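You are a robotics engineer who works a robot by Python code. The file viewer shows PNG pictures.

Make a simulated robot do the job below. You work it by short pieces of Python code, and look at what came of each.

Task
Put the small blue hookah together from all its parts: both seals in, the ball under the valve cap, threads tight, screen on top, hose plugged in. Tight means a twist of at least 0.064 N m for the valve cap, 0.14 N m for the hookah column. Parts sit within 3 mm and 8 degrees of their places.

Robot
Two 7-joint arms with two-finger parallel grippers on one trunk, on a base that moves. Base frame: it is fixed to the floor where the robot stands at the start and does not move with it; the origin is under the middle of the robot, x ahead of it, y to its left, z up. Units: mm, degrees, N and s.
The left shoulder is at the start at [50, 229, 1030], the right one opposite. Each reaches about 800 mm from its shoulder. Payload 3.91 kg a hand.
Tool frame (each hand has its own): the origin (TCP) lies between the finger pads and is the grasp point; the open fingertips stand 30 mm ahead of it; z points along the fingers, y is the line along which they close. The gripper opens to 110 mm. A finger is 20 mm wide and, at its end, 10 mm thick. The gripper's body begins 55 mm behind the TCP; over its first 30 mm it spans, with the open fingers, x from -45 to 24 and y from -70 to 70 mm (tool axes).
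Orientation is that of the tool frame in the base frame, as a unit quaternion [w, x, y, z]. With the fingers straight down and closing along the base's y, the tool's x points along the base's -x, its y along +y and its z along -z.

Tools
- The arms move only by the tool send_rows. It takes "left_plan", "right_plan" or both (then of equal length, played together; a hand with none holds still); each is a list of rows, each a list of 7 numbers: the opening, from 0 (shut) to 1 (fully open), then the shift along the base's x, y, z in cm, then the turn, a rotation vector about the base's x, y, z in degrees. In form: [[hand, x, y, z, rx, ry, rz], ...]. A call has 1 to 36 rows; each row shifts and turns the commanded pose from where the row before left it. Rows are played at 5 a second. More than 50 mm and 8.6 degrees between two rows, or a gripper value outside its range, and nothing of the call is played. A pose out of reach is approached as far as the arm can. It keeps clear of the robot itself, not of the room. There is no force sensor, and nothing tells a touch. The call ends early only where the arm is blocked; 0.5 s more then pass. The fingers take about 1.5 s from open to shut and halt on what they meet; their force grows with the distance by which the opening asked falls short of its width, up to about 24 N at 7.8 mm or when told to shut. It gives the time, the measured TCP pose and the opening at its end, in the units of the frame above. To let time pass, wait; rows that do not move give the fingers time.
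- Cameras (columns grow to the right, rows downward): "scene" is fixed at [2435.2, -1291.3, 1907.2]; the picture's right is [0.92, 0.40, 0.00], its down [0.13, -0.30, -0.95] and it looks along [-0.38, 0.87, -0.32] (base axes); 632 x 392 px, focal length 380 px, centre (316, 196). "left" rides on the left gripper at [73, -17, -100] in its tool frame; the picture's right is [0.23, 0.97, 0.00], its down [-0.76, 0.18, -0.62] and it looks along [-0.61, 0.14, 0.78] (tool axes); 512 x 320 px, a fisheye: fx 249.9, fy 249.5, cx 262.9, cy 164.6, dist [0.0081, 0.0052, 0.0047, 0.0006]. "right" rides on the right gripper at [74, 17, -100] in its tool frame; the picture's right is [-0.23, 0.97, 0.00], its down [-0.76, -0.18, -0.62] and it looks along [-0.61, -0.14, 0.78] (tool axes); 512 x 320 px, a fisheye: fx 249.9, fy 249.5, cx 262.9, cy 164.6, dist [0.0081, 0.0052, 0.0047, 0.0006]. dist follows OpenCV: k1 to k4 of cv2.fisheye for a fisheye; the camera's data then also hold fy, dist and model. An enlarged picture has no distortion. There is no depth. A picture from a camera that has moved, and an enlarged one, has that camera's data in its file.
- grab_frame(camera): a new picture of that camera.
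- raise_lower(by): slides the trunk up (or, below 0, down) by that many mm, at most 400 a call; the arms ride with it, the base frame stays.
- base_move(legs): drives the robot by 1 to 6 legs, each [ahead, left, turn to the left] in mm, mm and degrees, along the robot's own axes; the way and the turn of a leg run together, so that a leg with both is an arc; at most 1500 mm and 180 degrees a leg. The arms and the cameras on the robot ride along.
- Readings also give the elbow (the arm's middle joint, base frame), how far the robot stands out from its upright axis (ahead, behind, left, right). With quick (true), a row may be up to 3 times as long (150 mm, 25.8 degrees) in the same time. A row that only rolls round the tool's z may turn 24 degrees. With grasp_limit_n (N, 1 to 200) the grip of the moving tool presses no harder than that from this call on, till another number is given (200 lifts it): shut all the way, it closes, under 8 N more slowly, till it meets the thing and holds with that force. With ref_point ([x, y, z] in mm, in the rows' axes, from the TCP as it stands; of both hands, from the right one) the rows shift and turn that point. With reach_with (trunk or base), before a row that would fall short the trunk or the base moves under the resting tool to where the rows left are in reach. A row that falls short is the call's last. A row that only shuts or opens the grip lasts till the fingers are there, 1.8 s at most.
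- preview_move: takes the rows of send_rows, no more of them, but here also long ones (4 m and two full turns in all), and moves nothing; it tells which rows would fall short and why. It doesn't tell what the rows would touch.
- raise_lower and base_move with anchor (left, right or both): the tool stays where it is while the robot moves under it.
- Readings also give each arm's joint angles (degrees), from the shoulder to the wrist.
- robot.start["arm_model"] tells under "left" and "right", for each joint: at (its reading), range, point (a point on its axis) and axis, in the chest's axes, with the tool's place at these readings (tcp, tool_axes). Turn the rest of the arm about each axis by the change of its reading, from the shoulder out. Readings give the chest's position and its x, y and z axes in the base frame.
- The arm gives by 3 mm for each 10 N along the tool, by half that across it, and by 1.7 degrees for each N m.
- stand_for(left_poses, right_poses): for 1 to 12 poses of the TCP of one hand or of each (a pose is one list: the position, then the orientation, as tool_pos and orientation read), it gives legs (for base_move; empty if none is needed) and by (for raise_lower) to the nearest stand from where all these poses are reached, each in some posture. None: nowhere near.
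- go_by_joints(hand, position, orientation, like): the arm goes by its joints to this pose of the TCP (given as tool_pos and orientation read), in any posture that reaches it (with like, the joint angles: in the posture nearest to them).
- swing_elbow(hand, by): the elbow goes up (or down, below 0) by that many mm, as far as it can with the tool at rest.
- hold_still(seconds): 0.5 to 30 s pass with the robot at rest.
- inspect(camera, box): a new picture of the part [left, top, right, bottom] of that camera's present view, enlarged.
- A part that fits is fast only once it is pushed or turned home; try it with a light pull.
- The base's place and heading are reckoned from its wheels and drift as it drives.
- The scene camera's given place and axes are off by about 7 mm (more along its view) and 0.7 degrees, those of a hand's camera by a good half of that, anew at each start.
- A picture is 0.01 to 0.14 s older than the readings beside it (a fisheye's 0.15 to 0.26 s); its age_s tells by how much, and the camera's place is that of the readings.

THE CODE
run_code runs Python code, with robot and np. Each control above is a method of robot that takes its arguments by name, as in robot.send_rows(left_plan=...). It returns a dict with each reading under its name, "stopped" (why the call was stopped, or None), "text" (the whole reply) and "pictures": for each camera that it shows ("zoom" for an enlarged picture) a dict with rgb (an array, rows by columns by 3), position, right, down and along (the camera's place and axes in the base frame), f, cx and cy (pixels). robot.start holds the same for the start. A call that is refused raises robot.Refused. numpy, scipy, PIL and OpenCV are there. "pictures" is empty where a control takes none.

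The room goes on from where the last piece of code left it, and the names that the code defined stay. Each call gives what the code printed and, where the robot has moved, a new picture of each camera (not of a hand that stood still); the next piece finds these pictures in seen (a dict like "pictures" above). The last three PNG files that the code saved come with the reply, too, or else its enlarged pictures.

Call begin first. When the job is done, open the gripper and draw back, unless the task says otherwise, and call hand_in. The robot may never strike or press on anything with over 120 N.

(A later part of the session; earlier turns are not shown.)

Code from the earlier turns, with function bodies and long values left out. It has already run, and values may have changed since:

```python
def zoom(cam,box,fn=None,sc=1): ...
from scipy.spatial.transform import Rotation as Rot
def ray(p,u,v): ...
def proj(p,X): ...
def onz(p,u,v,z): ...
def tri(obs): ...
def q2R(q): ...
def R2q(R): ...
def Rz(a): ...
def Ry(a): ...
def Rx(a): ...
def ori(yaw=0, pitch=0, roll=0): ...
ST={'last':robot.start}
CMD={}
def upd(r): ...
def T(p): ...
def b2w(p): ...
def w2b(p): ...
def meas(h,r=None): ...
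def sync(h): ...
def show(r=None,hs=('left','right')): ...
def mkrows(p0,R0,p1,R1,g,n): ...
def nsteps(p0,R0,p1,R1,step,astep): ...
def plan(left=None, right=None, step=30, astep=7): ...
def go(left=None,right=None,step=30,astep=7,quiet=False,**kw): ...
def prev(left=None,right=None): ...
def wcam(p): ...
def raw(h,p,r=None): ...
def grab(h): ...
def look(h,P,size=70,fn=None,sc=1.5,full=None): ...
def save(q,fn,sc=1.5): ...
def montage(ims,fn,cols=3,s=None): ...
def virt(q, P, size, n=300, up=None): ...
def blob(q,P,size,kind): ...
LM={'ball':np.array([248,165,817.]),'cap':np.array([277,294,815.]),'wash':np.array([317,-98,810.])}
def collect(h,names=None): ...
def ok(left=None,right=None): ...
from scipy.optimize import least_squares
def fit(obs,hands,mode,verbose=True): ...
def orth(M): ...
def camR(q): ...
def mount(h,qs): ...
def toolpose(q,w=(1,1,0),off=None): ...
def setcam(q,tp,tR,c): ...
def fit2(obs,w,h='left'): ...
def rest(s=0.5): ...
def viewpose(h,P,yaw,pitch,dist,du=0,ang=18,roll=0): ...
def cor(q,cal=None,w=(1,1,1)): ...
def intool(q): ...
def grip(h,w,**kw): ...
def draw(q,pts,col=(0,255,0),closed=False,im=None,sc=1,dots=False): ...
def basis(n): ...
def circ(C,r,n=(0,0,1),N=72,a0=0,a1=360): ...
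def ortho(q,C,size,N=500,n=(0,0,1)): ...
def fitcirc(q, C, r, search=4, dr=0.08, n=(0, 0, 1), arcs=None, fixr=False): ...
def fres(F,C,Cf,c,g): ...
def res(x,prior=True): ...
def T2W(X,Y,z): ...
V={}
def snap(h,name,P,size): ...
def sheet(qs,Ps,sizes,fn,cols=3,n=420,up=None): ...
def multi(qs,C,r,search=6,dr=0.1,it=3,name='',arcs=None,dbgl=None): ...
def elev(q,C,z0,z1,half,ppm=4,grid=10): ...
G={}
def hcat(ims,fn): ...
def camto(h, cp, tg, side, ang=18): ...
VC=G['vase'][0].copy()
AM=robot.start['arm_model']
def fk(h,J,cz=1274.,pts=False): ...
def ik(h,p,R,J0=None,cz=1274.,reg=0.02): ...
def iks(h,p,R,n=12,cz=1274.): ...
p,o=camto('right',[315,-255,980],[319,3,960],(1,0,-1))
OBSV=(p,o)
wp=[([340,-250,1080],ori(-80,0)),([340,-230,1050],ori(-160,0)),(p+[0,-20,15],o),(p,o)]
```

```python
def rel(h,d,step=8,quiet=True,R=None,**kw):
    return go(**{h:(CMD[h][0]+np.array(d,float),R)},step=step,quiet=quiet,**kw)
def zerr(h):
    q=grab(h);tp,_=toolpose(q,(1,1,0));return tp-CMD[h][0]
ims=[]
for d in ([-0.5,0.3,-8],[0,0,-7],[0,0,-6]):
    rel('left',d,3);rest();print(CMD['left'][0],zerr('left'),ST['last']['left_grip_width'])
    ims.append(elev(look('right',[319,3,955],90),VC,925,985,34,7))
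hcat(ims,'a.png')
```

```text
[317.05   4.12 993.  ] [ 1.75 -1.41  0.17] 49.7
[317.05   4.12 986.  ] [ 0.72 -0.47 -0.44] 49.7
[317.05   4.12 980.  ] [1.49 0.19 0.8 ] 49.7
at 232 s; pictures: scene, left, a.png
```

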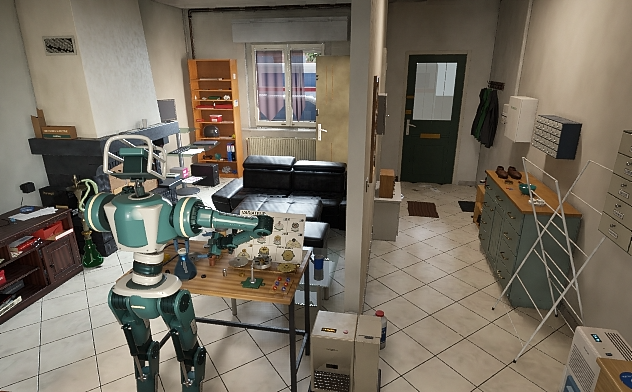

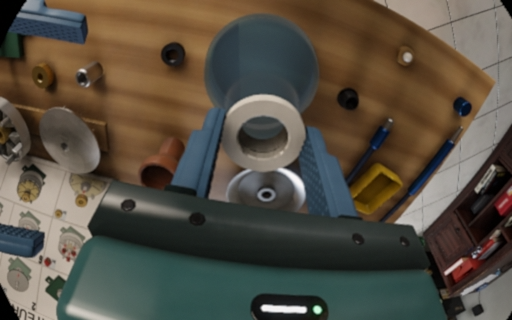

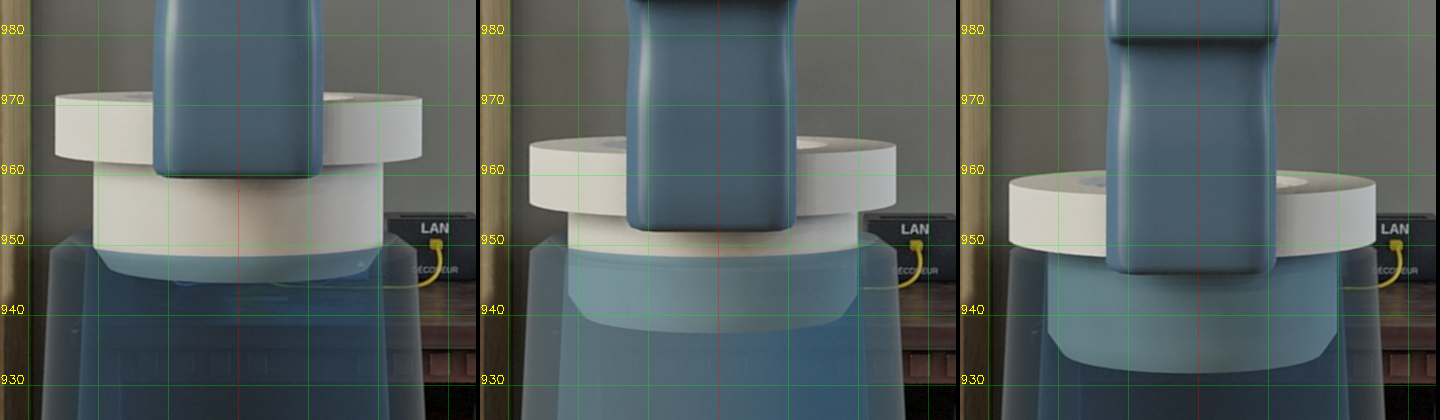

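```python
ims=[]
for d in ([0,0,-4],[0,0,4],[0,0,3]):
    rel('left',d,2);rest();print(CMD['left'][0],zerr('left'),ST['last']['left_grip_width'])
    ims.append(elev(look('right',[319,3,955],90),VC,925,985,34,7))
hcat(ims,'a.png')
```

```text
[317.05   4.12 976.  ] [ 1.84 -0.37  4.47] 49.5
[317.05   4.12 980.  ] [ 1.2  -0.95  0.13] 49.9
[317.05   4.12 983.  ] [ 0.76 -0.16 -1.76] 49.9
at 235 s; pictures: scene, a.png
```

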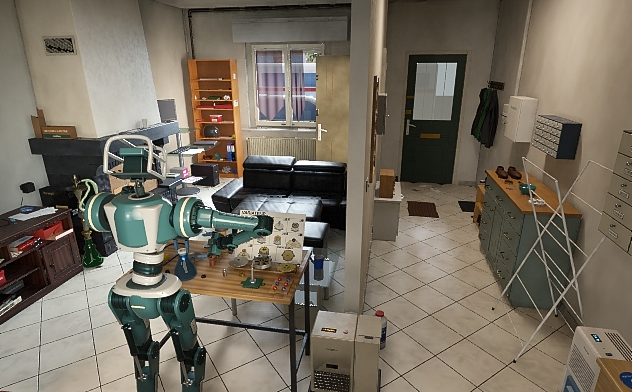

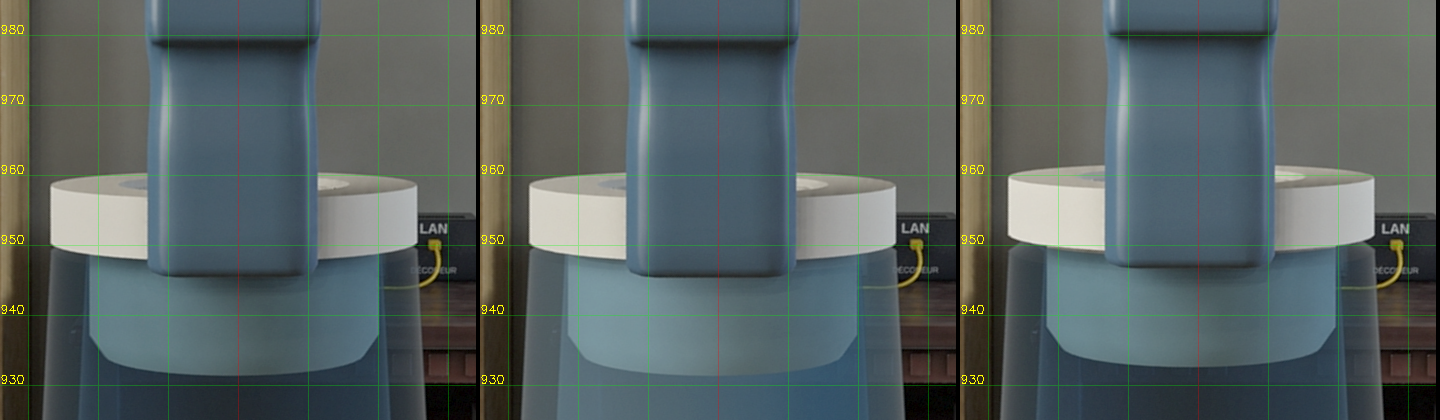

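```python
ims=[]
rel('left',[0,0,-6],2);rel('left',[0,0,2.5],2);grip('left',64);rest();ims.append(elev(look('right',[319,3,955],90),VC,925,985,34,7))
rel('left',[0.8,-0.3,16],8);grip('left',33);rest()
rel('left',[0,0,-8],4);rel('left',[0,0,-7],2);rest();print(CMD['left'][0],zerr('left'),ST['last']['left_grip_width']);ims.append(elev(look('right',[319,3,955],90),VC,925,985,34,7))
rel('left',[0,0,50],15);grip('left',110);rest();q=look('right',[319,3,955],90);ims.append(elev(q,VC,925,985,34,7))
hcat(ims,'a.png')
ql=look('left',[319,3,958],80);C,rr,e,dbg=fitcirc(ql,[318.7,3.3,958],26,3);print(C,rr,e);save(dbg,'b.png',1)
```

```text
[317.85   3.82 980.5 ] [ 0.4  -0.08  7.59] 32.7
[318.6    3.14 958.  ] 26.059816078049217 0.06338573108928969
at 246 s; pictures: scene, left, a.png, b.png
```

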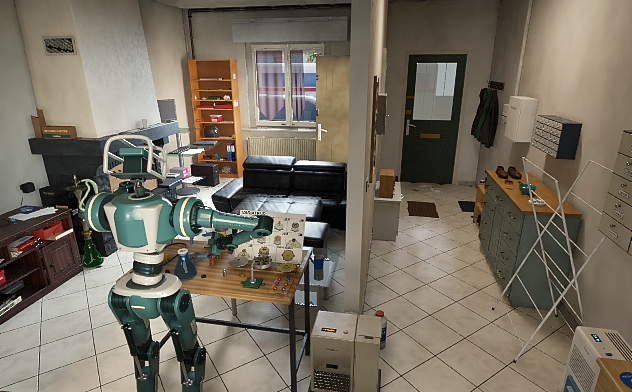

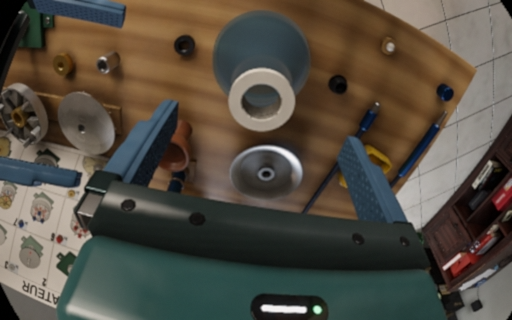

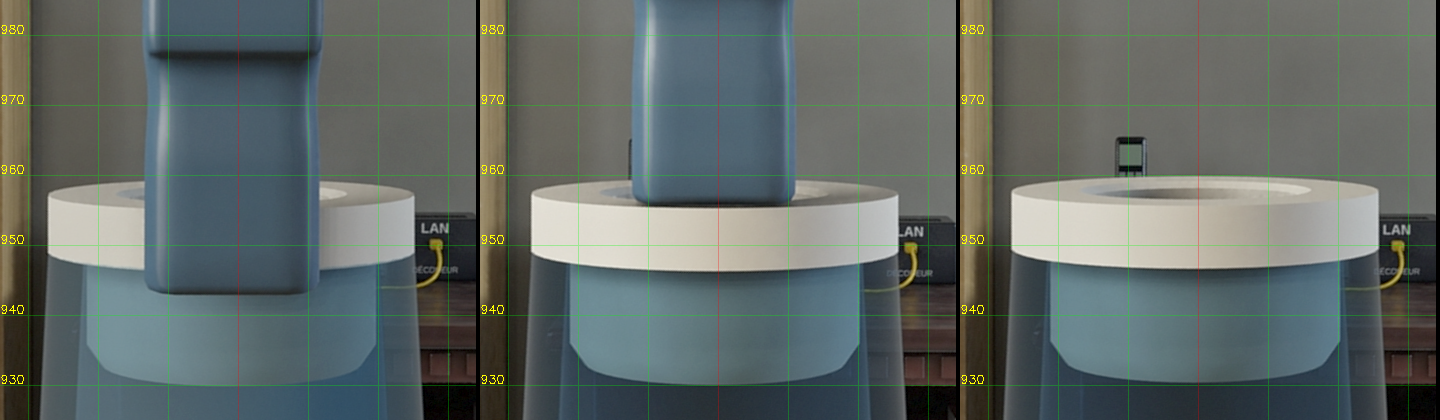

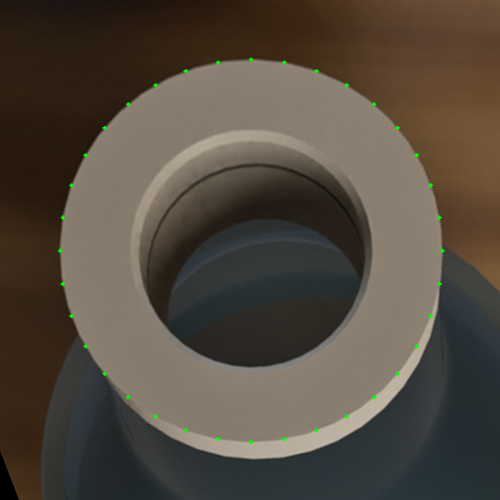

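```python
SEAL=np.array([318.6,3.2,958.])
HC=np.array([665.8,-80.4,956.5]);D=[]
G['sock']=multi(V['hub'],[654,-51,978.5],10.4,4,name='sock',dbgl=D)
G['valve']=multi(V['hub'],[678,-108,966],10,4,name='valve',dbgl=D)
montage(D,'b.png',4,250)
p,o=camto('left',[315,262,985],[319,3,965],(1,0,-1));OBSL=(p,o)
wp=[([330,200,1060],ori(60,0)),([340,230,1050],ori(160,0)),(p+[0,20,15],o),(p,o)]
if ok(left=wp): go(left=wp,astep=8)
oh=ori(3,25);ph=np.array([HC[0],HC[1],947.5])-oh[:,2]*15
wp=[(OBSV[0]+[0,-30,30],None),([340,-230,1060],ori(-160,0)),([360,-230,1090],ori(-80,0)),([450,-130,1090],ori(0,15)),(ph+[0,0,90],oh),(ph+[0,0,45],oh)]
if ok(right=wp+[(ph,oh),(ph+[0,0,150],oh)]):
    go(right=wp,astep=8);rest()
    q=look('right',HC,120);C,rr,e,dbg=fitcirc(q,HC,41.5,3,0.03);print(C,rr,e,q['TP']-CMD['right'][0]);montage([q,dbg],'a.png')
```

```text
sock [653.74 -51.81 975.48] r [10.02 10.04] miss [0.2, 0.2] rms [0.05 0.04]
valve [ 677.39 -109.06  965.18] r [9.55 9.53] miss [0.2, 0.2] rms [0.04 0.03]
l [ 303.25  130.37 1017.7 ] d [ 2.2  -1.48 -1.73] dR [-0.09, 0.35, 0.27] w 109.9 J [ 50  77 -94 128  -6  17   6] E [ 112.  526. 1219.]
t 253.2 chest [  -1.99   -0.1  1275.5 ] stopped None
r [ 660.4   -79.84 1004.6 ] d [ 0.93  0.89 -1.49] dR [0.4, -0.5, -0.08] w 110.0 J [  86   12 -105   56 -104   56 -130] E [ 355. -271. 1250.]
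t 263.5 chest [  -0.05    0.22 1279.6 ] stopped None
[665.66 -80.67 956.5 ] 41.6097144772466 0.1643219982989975 [ 0.77  0.87 -1.44]
at 264 s; pictures: scene, right, left, b.png, a.png
```

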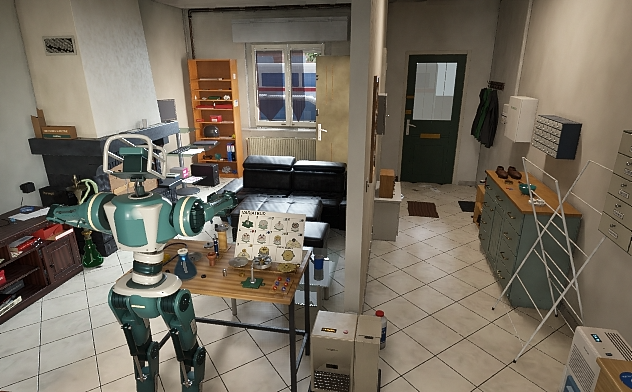

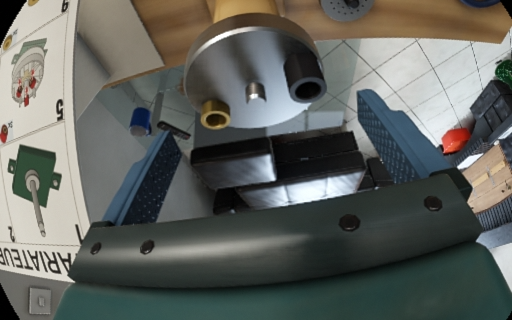

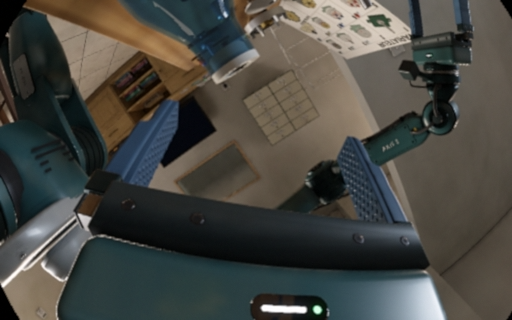

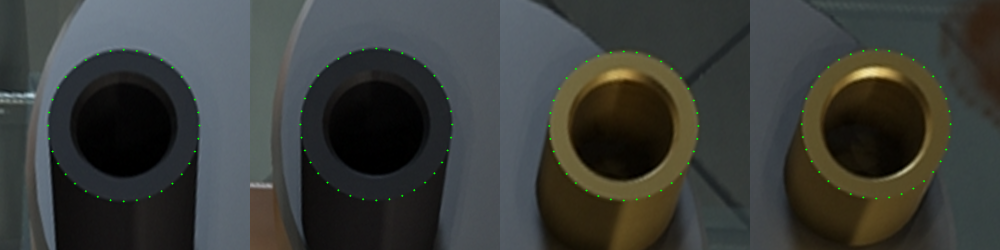

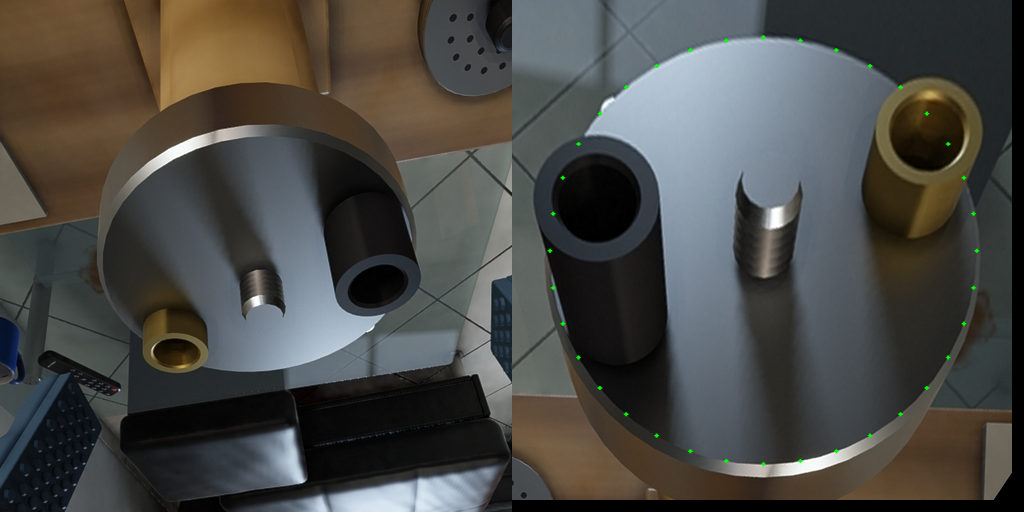

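```python
V['hub'].append(q)
go(right=(ph+[-0.8,-0.9,1.0],oh),step=12);rest()
q=look('right',HC,130);print(q['TP']-ph)
print(grip('right',0));rest()
q1=look('right',HC,130)
rel('right',[0,0,30],8);rest();print(zerr('right'),ST['last']['right_grip_width'])
q2=look('right',HC+[0,0,30],130)
qs=look('scene',[640,-70,900],300)
montage([q,q2,qs],'a.png')
```

```text
r [657.71 -81.42 960.8 ] d [-0.95  0.21 -1.29] dR [0.31, -0.57, -0.1] w 110.0 J [  82   10 -106   52 -106   52 -131] E [ 353. -262. 1230.]
t 265.2 chest [  -0.05    0.22 1279.6 ] stopped None
[-1.35 -0.62 -0.19]
85.5
[ 0.6   1.11 -1.15] 85.5
at 269 s; pictures: scene, right, a.png
```

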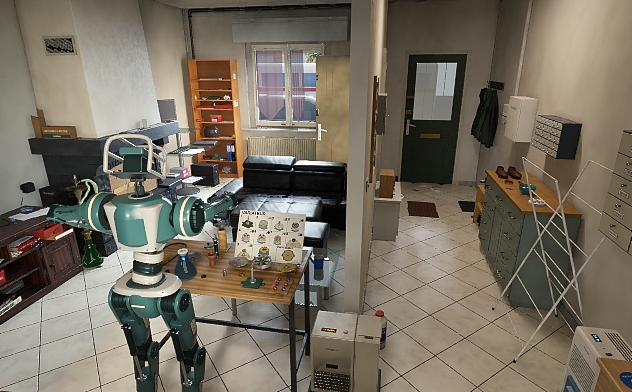

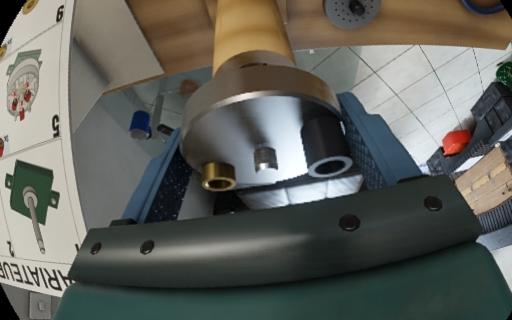

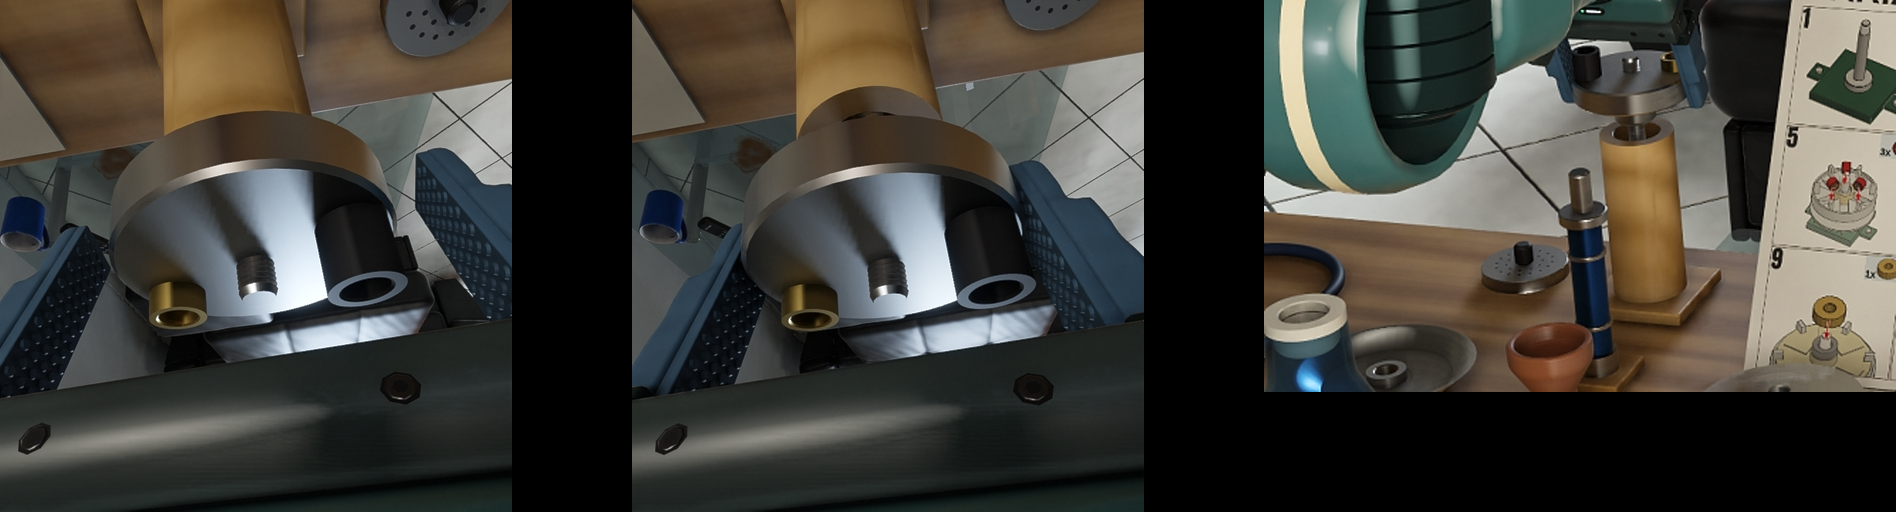

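```python
rel('right',[0,0,140],15);rest();show(hs=['right'])
qs=look('scene',[650,-75,1000],330,'a.png',1.5)
```

```text
r [ 659.42  -80.83 1132.  ] d [ 0.75  0.8  -0.09] dR [0.08, -0.3, -0.08] w 85.5 J [  98   14 -100   60  -97   68 -134] E [ 351. -287. 1316.]
t 271.9 chest [   0.34    0.12 1279.6 ] stopped None
at 272 s; pictures: scene, right, a.png
```

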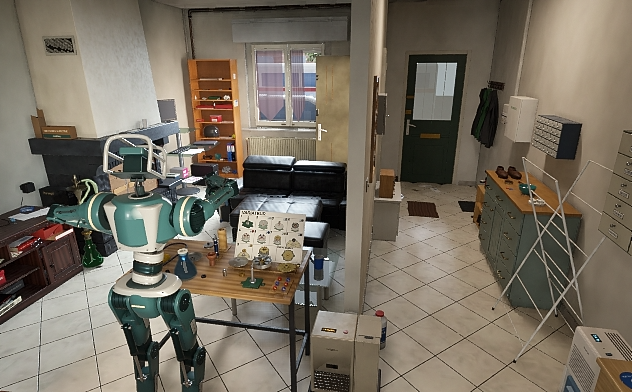

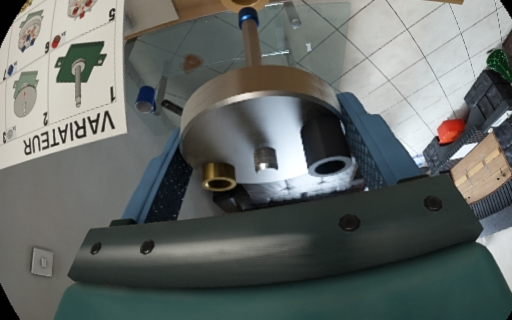

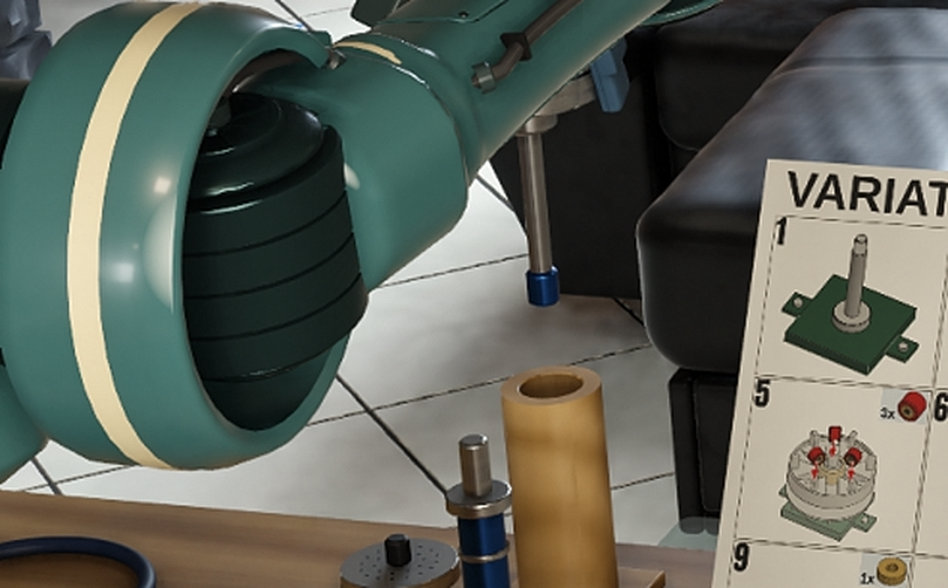

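```python
HUBT=oh.T@(np.array([665.7,-80.6,947.5])-(ph+[-1.35,-0.1,-0.2]));print(HUBT)
for yaw in (-19,-5,10):
    o=ori(yaw,25);p=np.array([SEAL[0],SEAL[1],1117])-o@HUBT
    print(yaw,p,ok(right=[([480,-30,1135],ori(yaw/2,25)),(p,o),(p-[0,0,152],o)]));J,e=ik('right',p,o);print(J.round(),e)
```

```text
[-1.21 -0.17 15.34]
-19 [ 311.48    5.82 1130.39] True
[ 118.    4. -103.  124.  -89.   84.  -43.] 0.002352224800603304
-5 [ 311.06    4.03 1130.39] True
[ 115.    8. -101.  128.  -95.   83.  -55.] 0.0026125306595457423
10 [ 311.1     2.05 1130.39] True
[ 112.   14.  -99.  132. -101.   81.  -70.] 0.003086057711578404
at 272 s; pictures: scene
```

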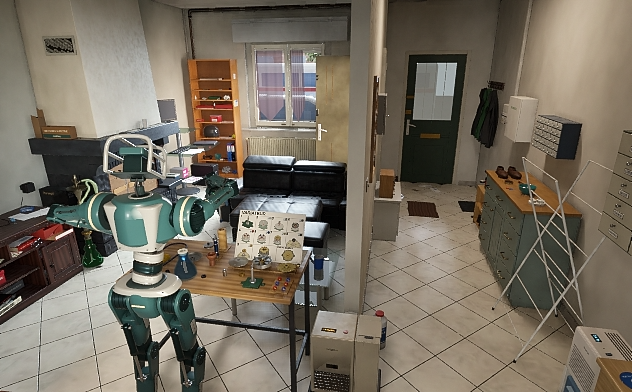

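```python
rel('left',[0,35,0],20)
o=ori(-19,25);p=np.array([SEAL[0],SEAL[1],1117])-o@HUBT
go(right=[([480,-30,1135],ori(-8,25)),(p,o)],step=20,astep=5);rest(1)
ql=look('left',[319,3,1030],230);qr=look('right',[319,3,975],75)
hcat([elev(ql,SEAL,930,1150,55,4),draw(qr,[[SEAL[0],SEAL[1],958],[SEAL[0],SEAL[1],1000]])],'a.png')
```

```text
r [ 312.24    6.19 1129.8 ] d [ 0.76  0.37 -0.59] dR [0.23, -0.44, -0.17] w 85.5 J [108   5 -98 124 -96  94 -43] E [ 347. -238. 1373.]
t 277.2 chest [   0.39   -0.1  1280.9 ] stopped None
at 278 s; pictures: scene, right, left, a.png
```

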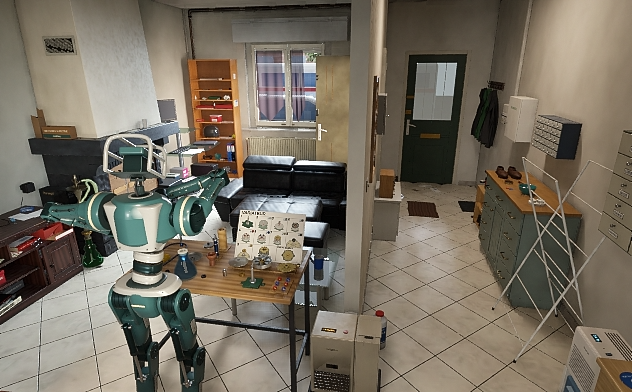

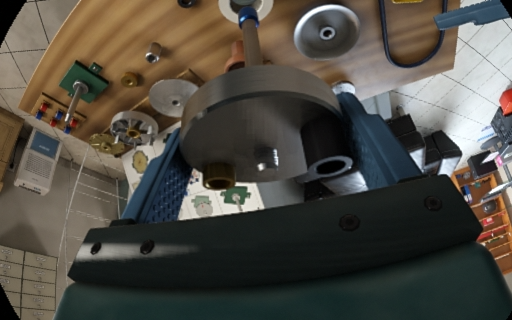

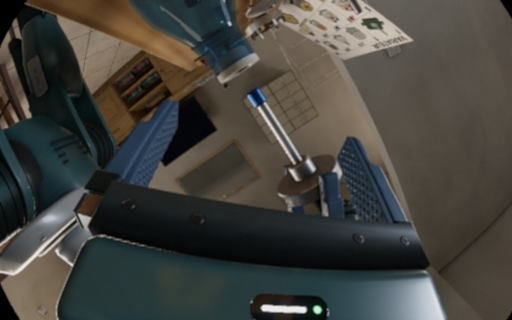

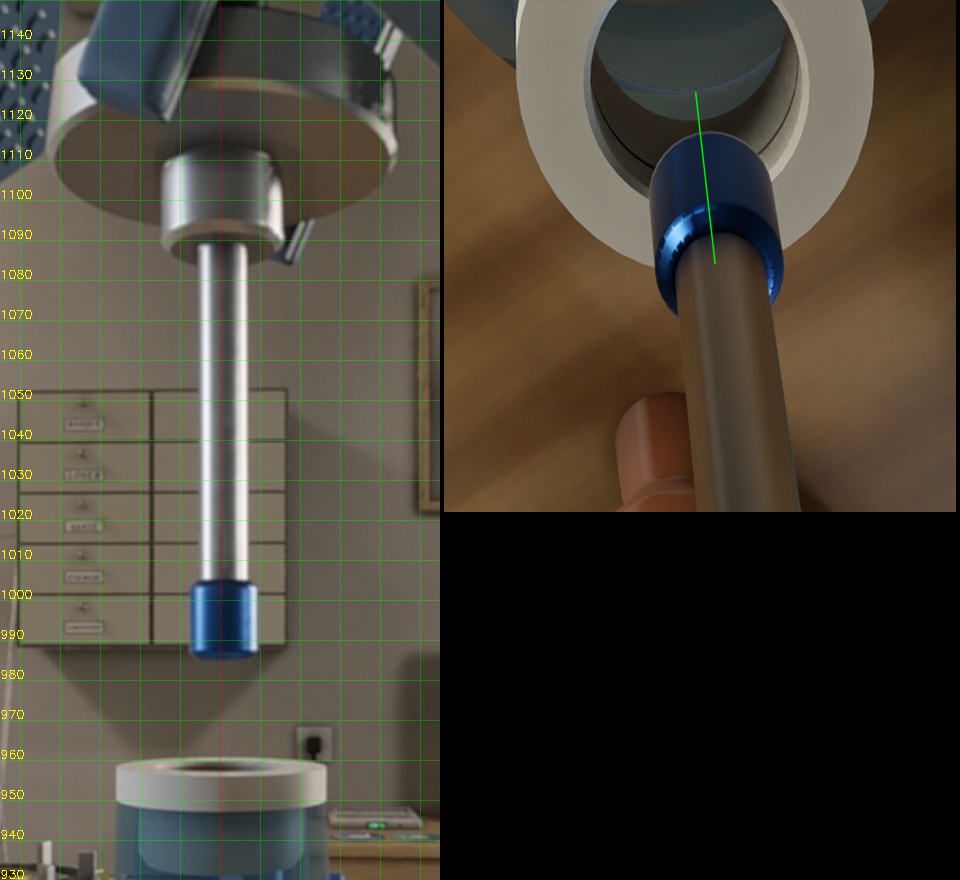

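```python
rel('right',[0.2,-0.5,-124],12);rest(1);print(zerr('right'))
ql=look('left',[319,3,965],110);qr=look('right',[319,3,975],130)
im=draw(qr,circ(SEAL,26),closed=True);im=draw(qr,circ(SEAL+[0,0,26],43),(255,0,0),closed=True,im=im);im=draw(qr,circ(SEAL+[0,0,44],41.6),(255,0,0),closed=True,im=im)
hcat([elev(ql,SEAL,925,1015,48,7),im],'a.png')
C,rr,e,dbg=fitcirc(qr,SEAL+[0,0,44],41.6,3,0.03);print(C,rr,e)
```

```text
[ 0.27  0.77 -1.3 ]
[ 316.48    4.48 1002.  ] 40.69183158672835 0.2132388078680791
at 282 s; pictures: scene, right, a.png
```

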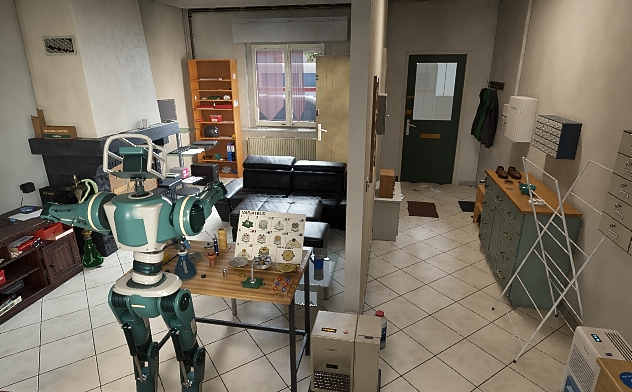

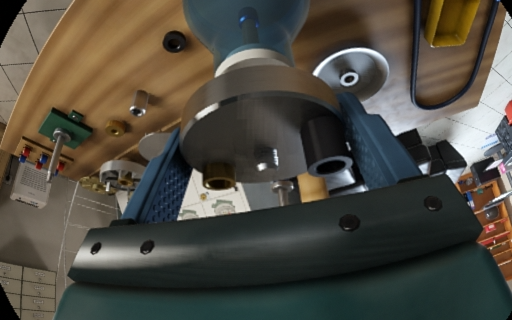

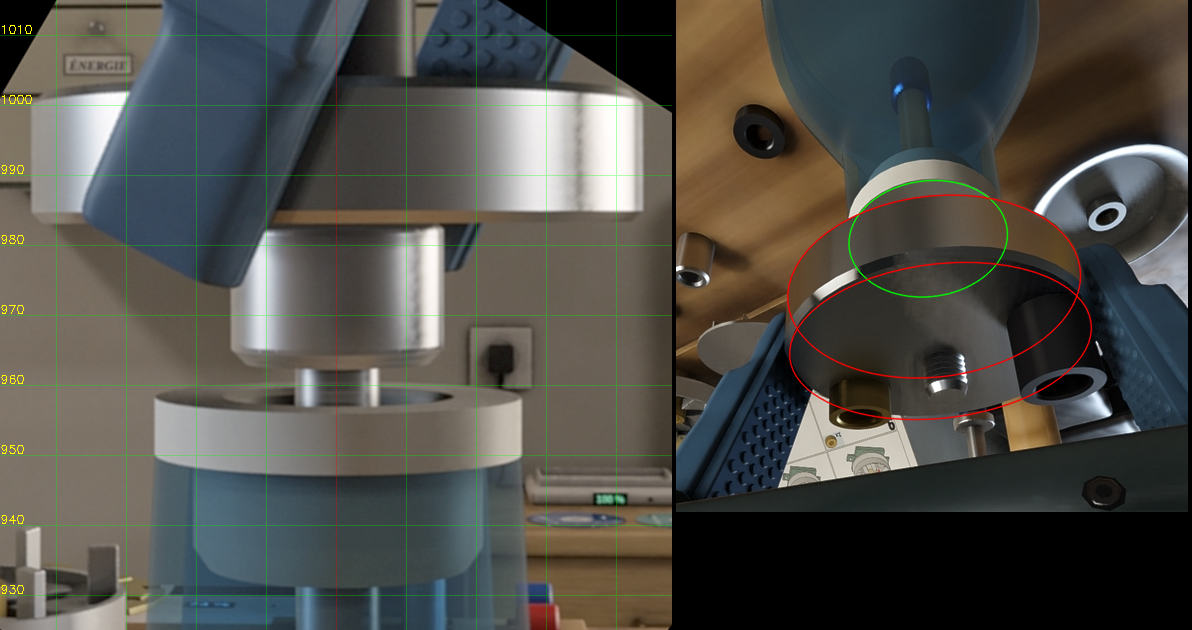

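```python
ims=[]
for d in ([0,0,-12],[0,0,-9],[0,0,-7]):
    rel('right',d,3);rest();print(CMD['right'][0],zerr('right'),ST['last']['right_grip_width'])
    ims.append(elev(look('left',[319,3,960],110),SEAL,930,1000,48,5))
hcat(ims,'a.png')
```

```text
[311.68   5.32 994.39] [-0.04  1.17 -1.95] 85.5
[311.68   5.32 985.39] [ 0.88  1.26 -3.05] 85.5
[311.68   5.32 978.39] [-0.2   0.67  2.55] 85.5
at 286 s; pictures: scene, right, a.png
```

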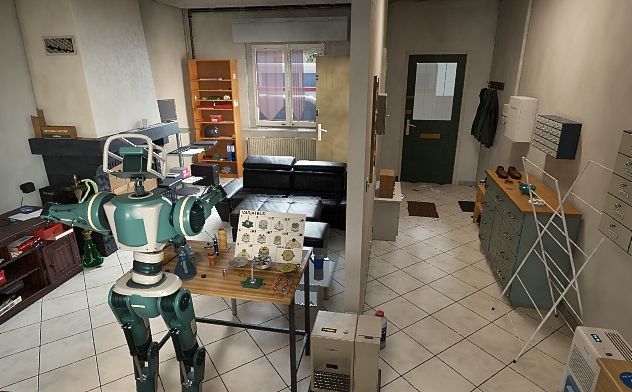

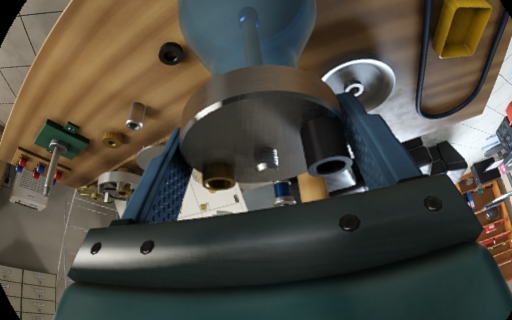

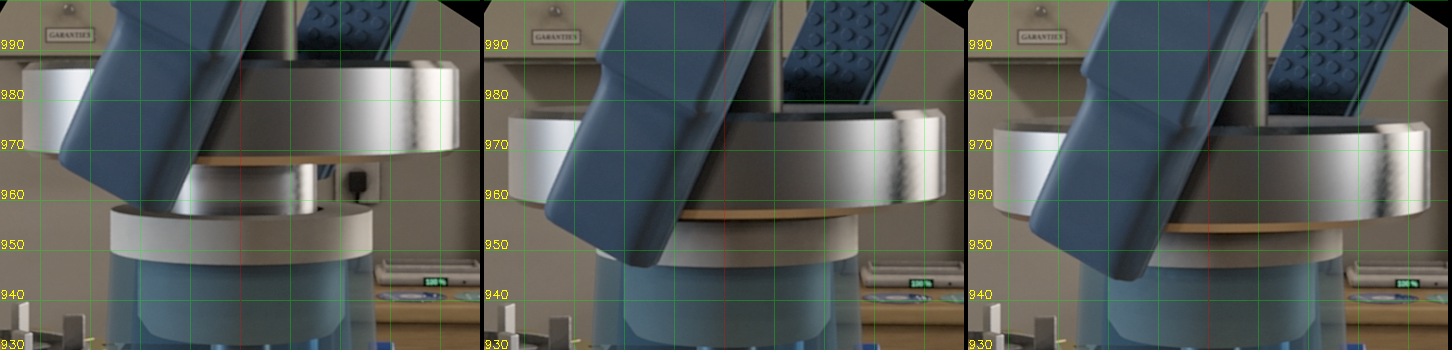

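```python
ims=[]
for d in ([0,0,-3],[0,0,9]):
    rel('right',d,3);rest();print(CMD['right'][0],zerr('right'),ST['last']['right_grip_width'])
    ims.append(elev(look('left',[319,3,960],110),SEAL,930,1000,48,5))
rel('right',[0,0,-9],3);rest();rel('right',[0,0,5],3);grip('right',110);rest()
ims.append(elev(look('left',[319,3,960],110),SEAL,930,1000,48,5))
hcat(ims,'a.png')
```

```text
[311.68   5.32 975.39] [0.12 0.87 5.24] 85.5
[311.68   5.32 984.39] [ 0.67  0.49 -1.67] 85.5
at 292 s; pictures: scene, right, a.png
```

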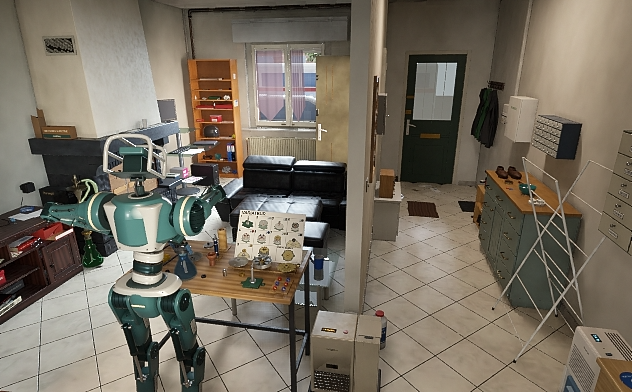

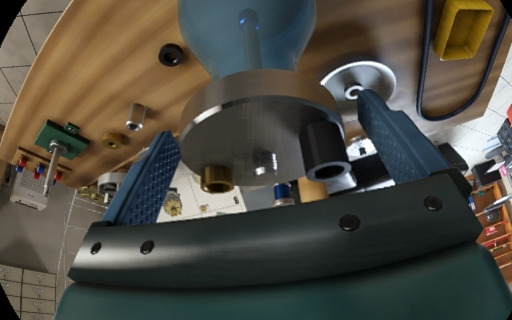

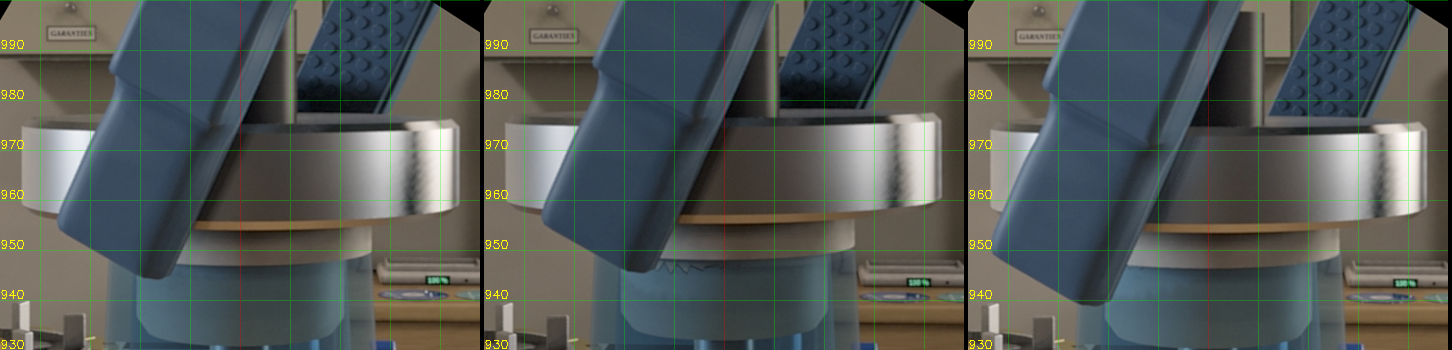

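```python
rel('right',[0,0,60],15)
go(right=([325,-10,1070],ori(0,0)),quiet=True);rest()
HC=np.array([318.6,3.2,975.7]);V['hub2']=[look('right',HC,110)]
go(right=([330,-60,1065],ori(50,0)),quiet=True);rest();V['hub2'].append(look('right',HC,110))
go(right=([350,-120,1070],ori(-90,-35)),quiet=True,astep=8);rest();V['hub2'].append(look('right',HC,110))
D=[]
G['hub2']=multi(V['hub2'],HC,41.6,3,0.03,name='hub',dbgl=D)
G['sock']=multi(V['hub2'],HC+[0,31,21],10,4,name='sock',dbgl=D)
G['valve']=multi(V['hub2'],HC+[0,-31,9.5],9.5,4,name='valve',dbgl=D)
montage(D,'a.png',3,300)
B=LM['ball']
wp=[([330,250,1040],ori(160,0)),([330,220,1000],ori(80,0)),([300,190,950],ori(0,0)),([B[0],B[1],870],ori(0,0),24/110)]
if ok(left=wp): go(left=wp,astep=8)
rest();q=look('left',B,45);b,dbg=blob(q,B,40,'ball');print(onz(q,*b[0],809.4),b[1],q['TP']);save(q,'b.png',1)
```

```text
hub [319.28   3.61 975.54] r [42.97 41.76 42.79] miss [0.4, 0.8, 0.6] rms [0.17 0.22 0.14]
sock [318.78  34.5  996.66] r [9.99 9.97 9.96] miss [0.3, 0.5, 0.3] rms [0.04 0.03 0.04]
valve [318.96 -26.48 982.86] r [9.27 9.65 9.63] miss [1.5, 1.7, 0.3] rms [0.06 0.04 0.04]
l [250.85 170.78 869.5 ] d [ 0.59  0.09 -0.5 ] dR [0.27, 0.21, 0.1] w 24.5 J [  71   45 -122  128 -131   66  -84] E [ 266.  437. 1195.]
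t 310.3 chest [  -0.85   -0.09 1279.8 ] stopped None
[249.12 170.33 809.4 ] 11.926943480214595 [250.74 170.38 870.16]
at 311 s; pictures: scene, right, left, a.png, b.png
```

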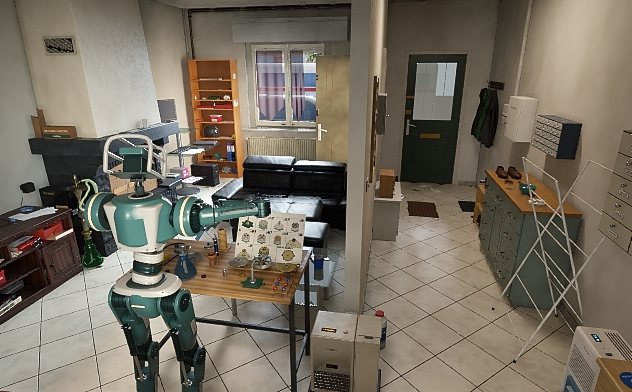

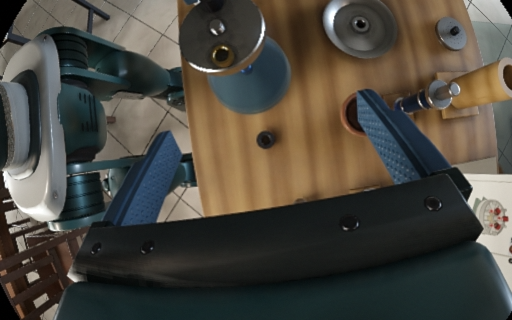

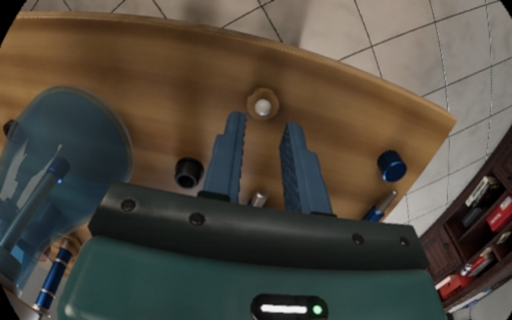

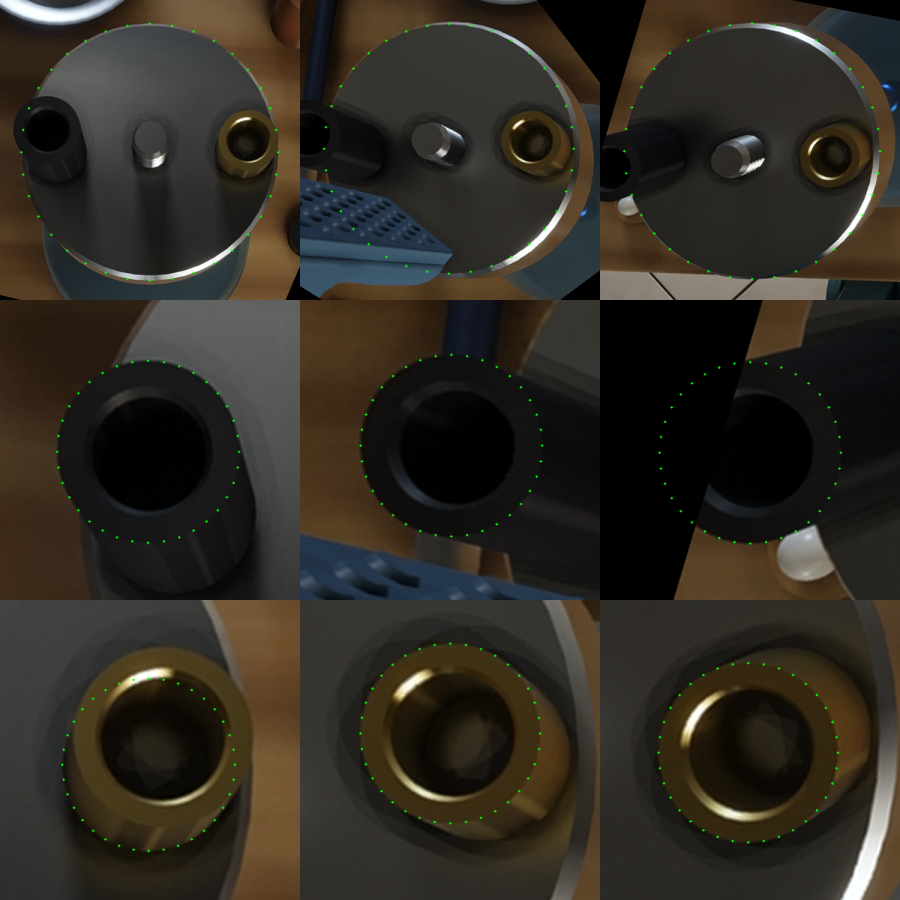

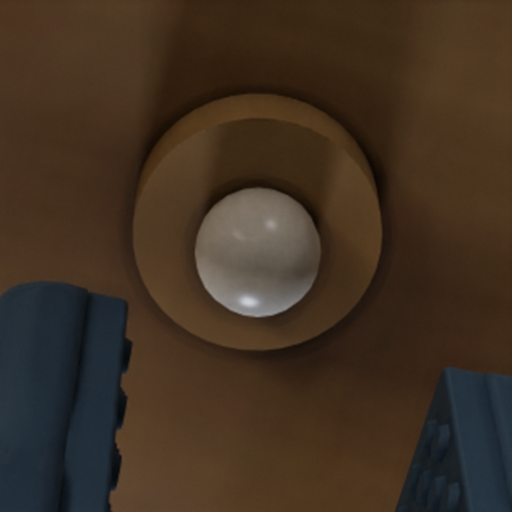

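```python
D=[]
G['valve']=multi(V['hub2'][1:],[319.5,-27.6,985.3],9.5,1.5,0.03,it=1,name='valve',dbgl=D)
C,rr,e,dbg=fitcirc(V['hub2'][0],[319.3,-27.6,985.3],9.5,1.2,0.03);print(C,rr);D.append(dbg)
hold=multi(V['ball']+[q],[250,170.6,805.5],12,1.5,0.05,it=1,name='stand',dbgl=D)
montage(D,'a.png',4,250)
go(left=([249.3,170.6,838.5],None),step=8);rest();q=look('left',B,45);b,dbg=blob(q,B,40,'ball');P=onz(q,*b[0],809.4);print(P,b[1],q['TP'],zerr('left'));save(q,'b.png',1)
```

```text
valve [319.65 -28.22 987.03] r [9.52 9.52] miss [0.1, 0.1] rms [0.04 0.04]
[319.5  -27.47 985.3 ] 9.527509189158328
stand [249.83 170.37 805.62] r [12.07 12.02 12.05 12.07] miss [0.5, 0.4, 0.2, 0.5] rms [0.05 0.04 0.06 0.03]
l [251.2  169.76 837.6 ] d [ 1.9  -0.84 -0.9 ] dR [0.29, 0.37, -0.06] w 24.5 J [  67   43 -123  122 -134   63  -84] E [ 266.  430. 1177.]
t 311.8 chest [  -0.66   -0.14 1279.8 ] stopped None
[249.63 171.1  809.4 ] 11.607628441894816 [250.61 169.64 838.09] [ 1.9  -1.31 -0.64]
at 312 s; pictures: scene, left, a.png, b.png
```

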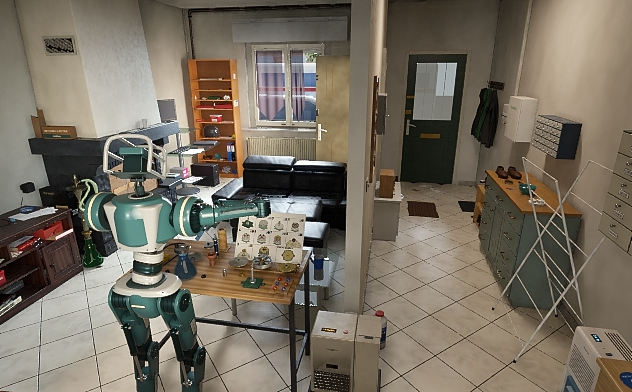

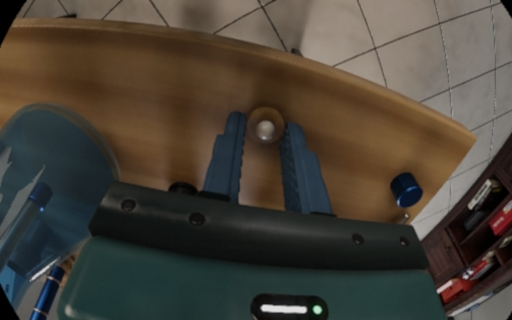

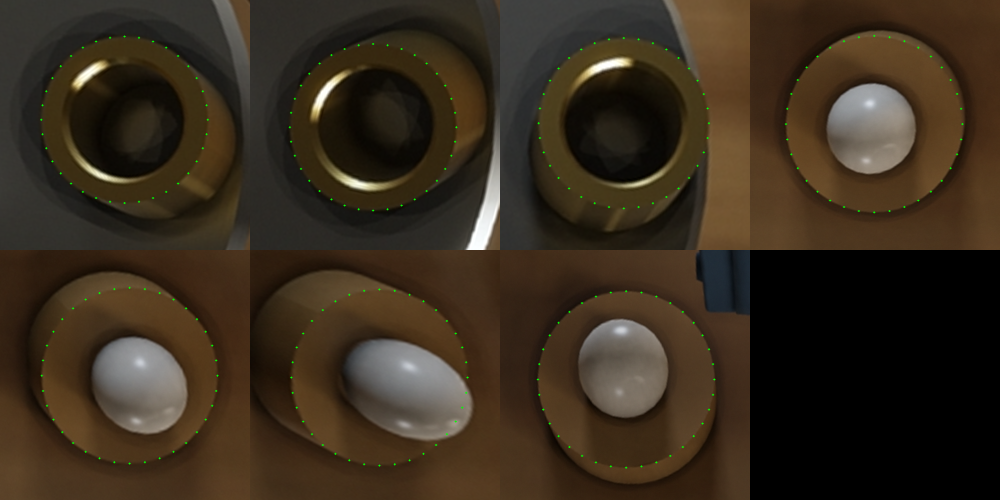

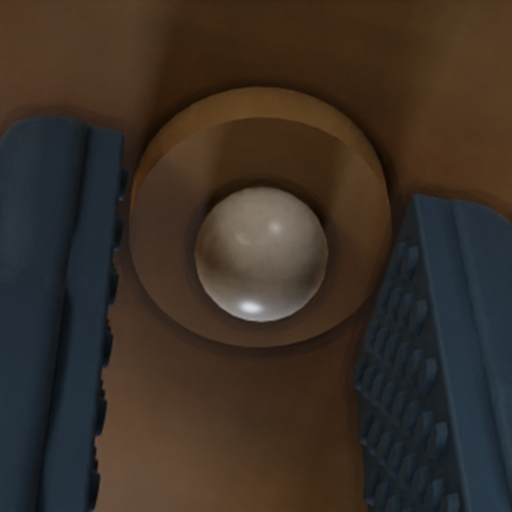

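```python
rel('left',[-0.8,1.2,0]);grip('left',17);rel('left',[0,0,-2.4]);rest()
q=look('left',B,45);b,dbg=blob(q,B,40,'ball');P=onz(q,*b[0],809.4);print(P,b[1],q['TP'],zerr('left'),ST['last']['left_grip_width'])
print(grip('left',0,grasp_limit_n=8));rest();print(ST['last']['left_grip_width'])
q1=look('left',B,45)
rel('left',[0,0,25],5);rest();print(ST['last']['left_grip_width'])
q2=look('left',B+[0,0,25],45)
montage([q,q1,q2],'a.png')
```

```text
[253.91 172.32 809.4 ] 5.795764713247435 [249.62 171.3  835.99] [ 1.63 -0.63 -0.18] 17.0
10.9
10.9
10.9
at 318 s; pictures: scene, left, a.png
```

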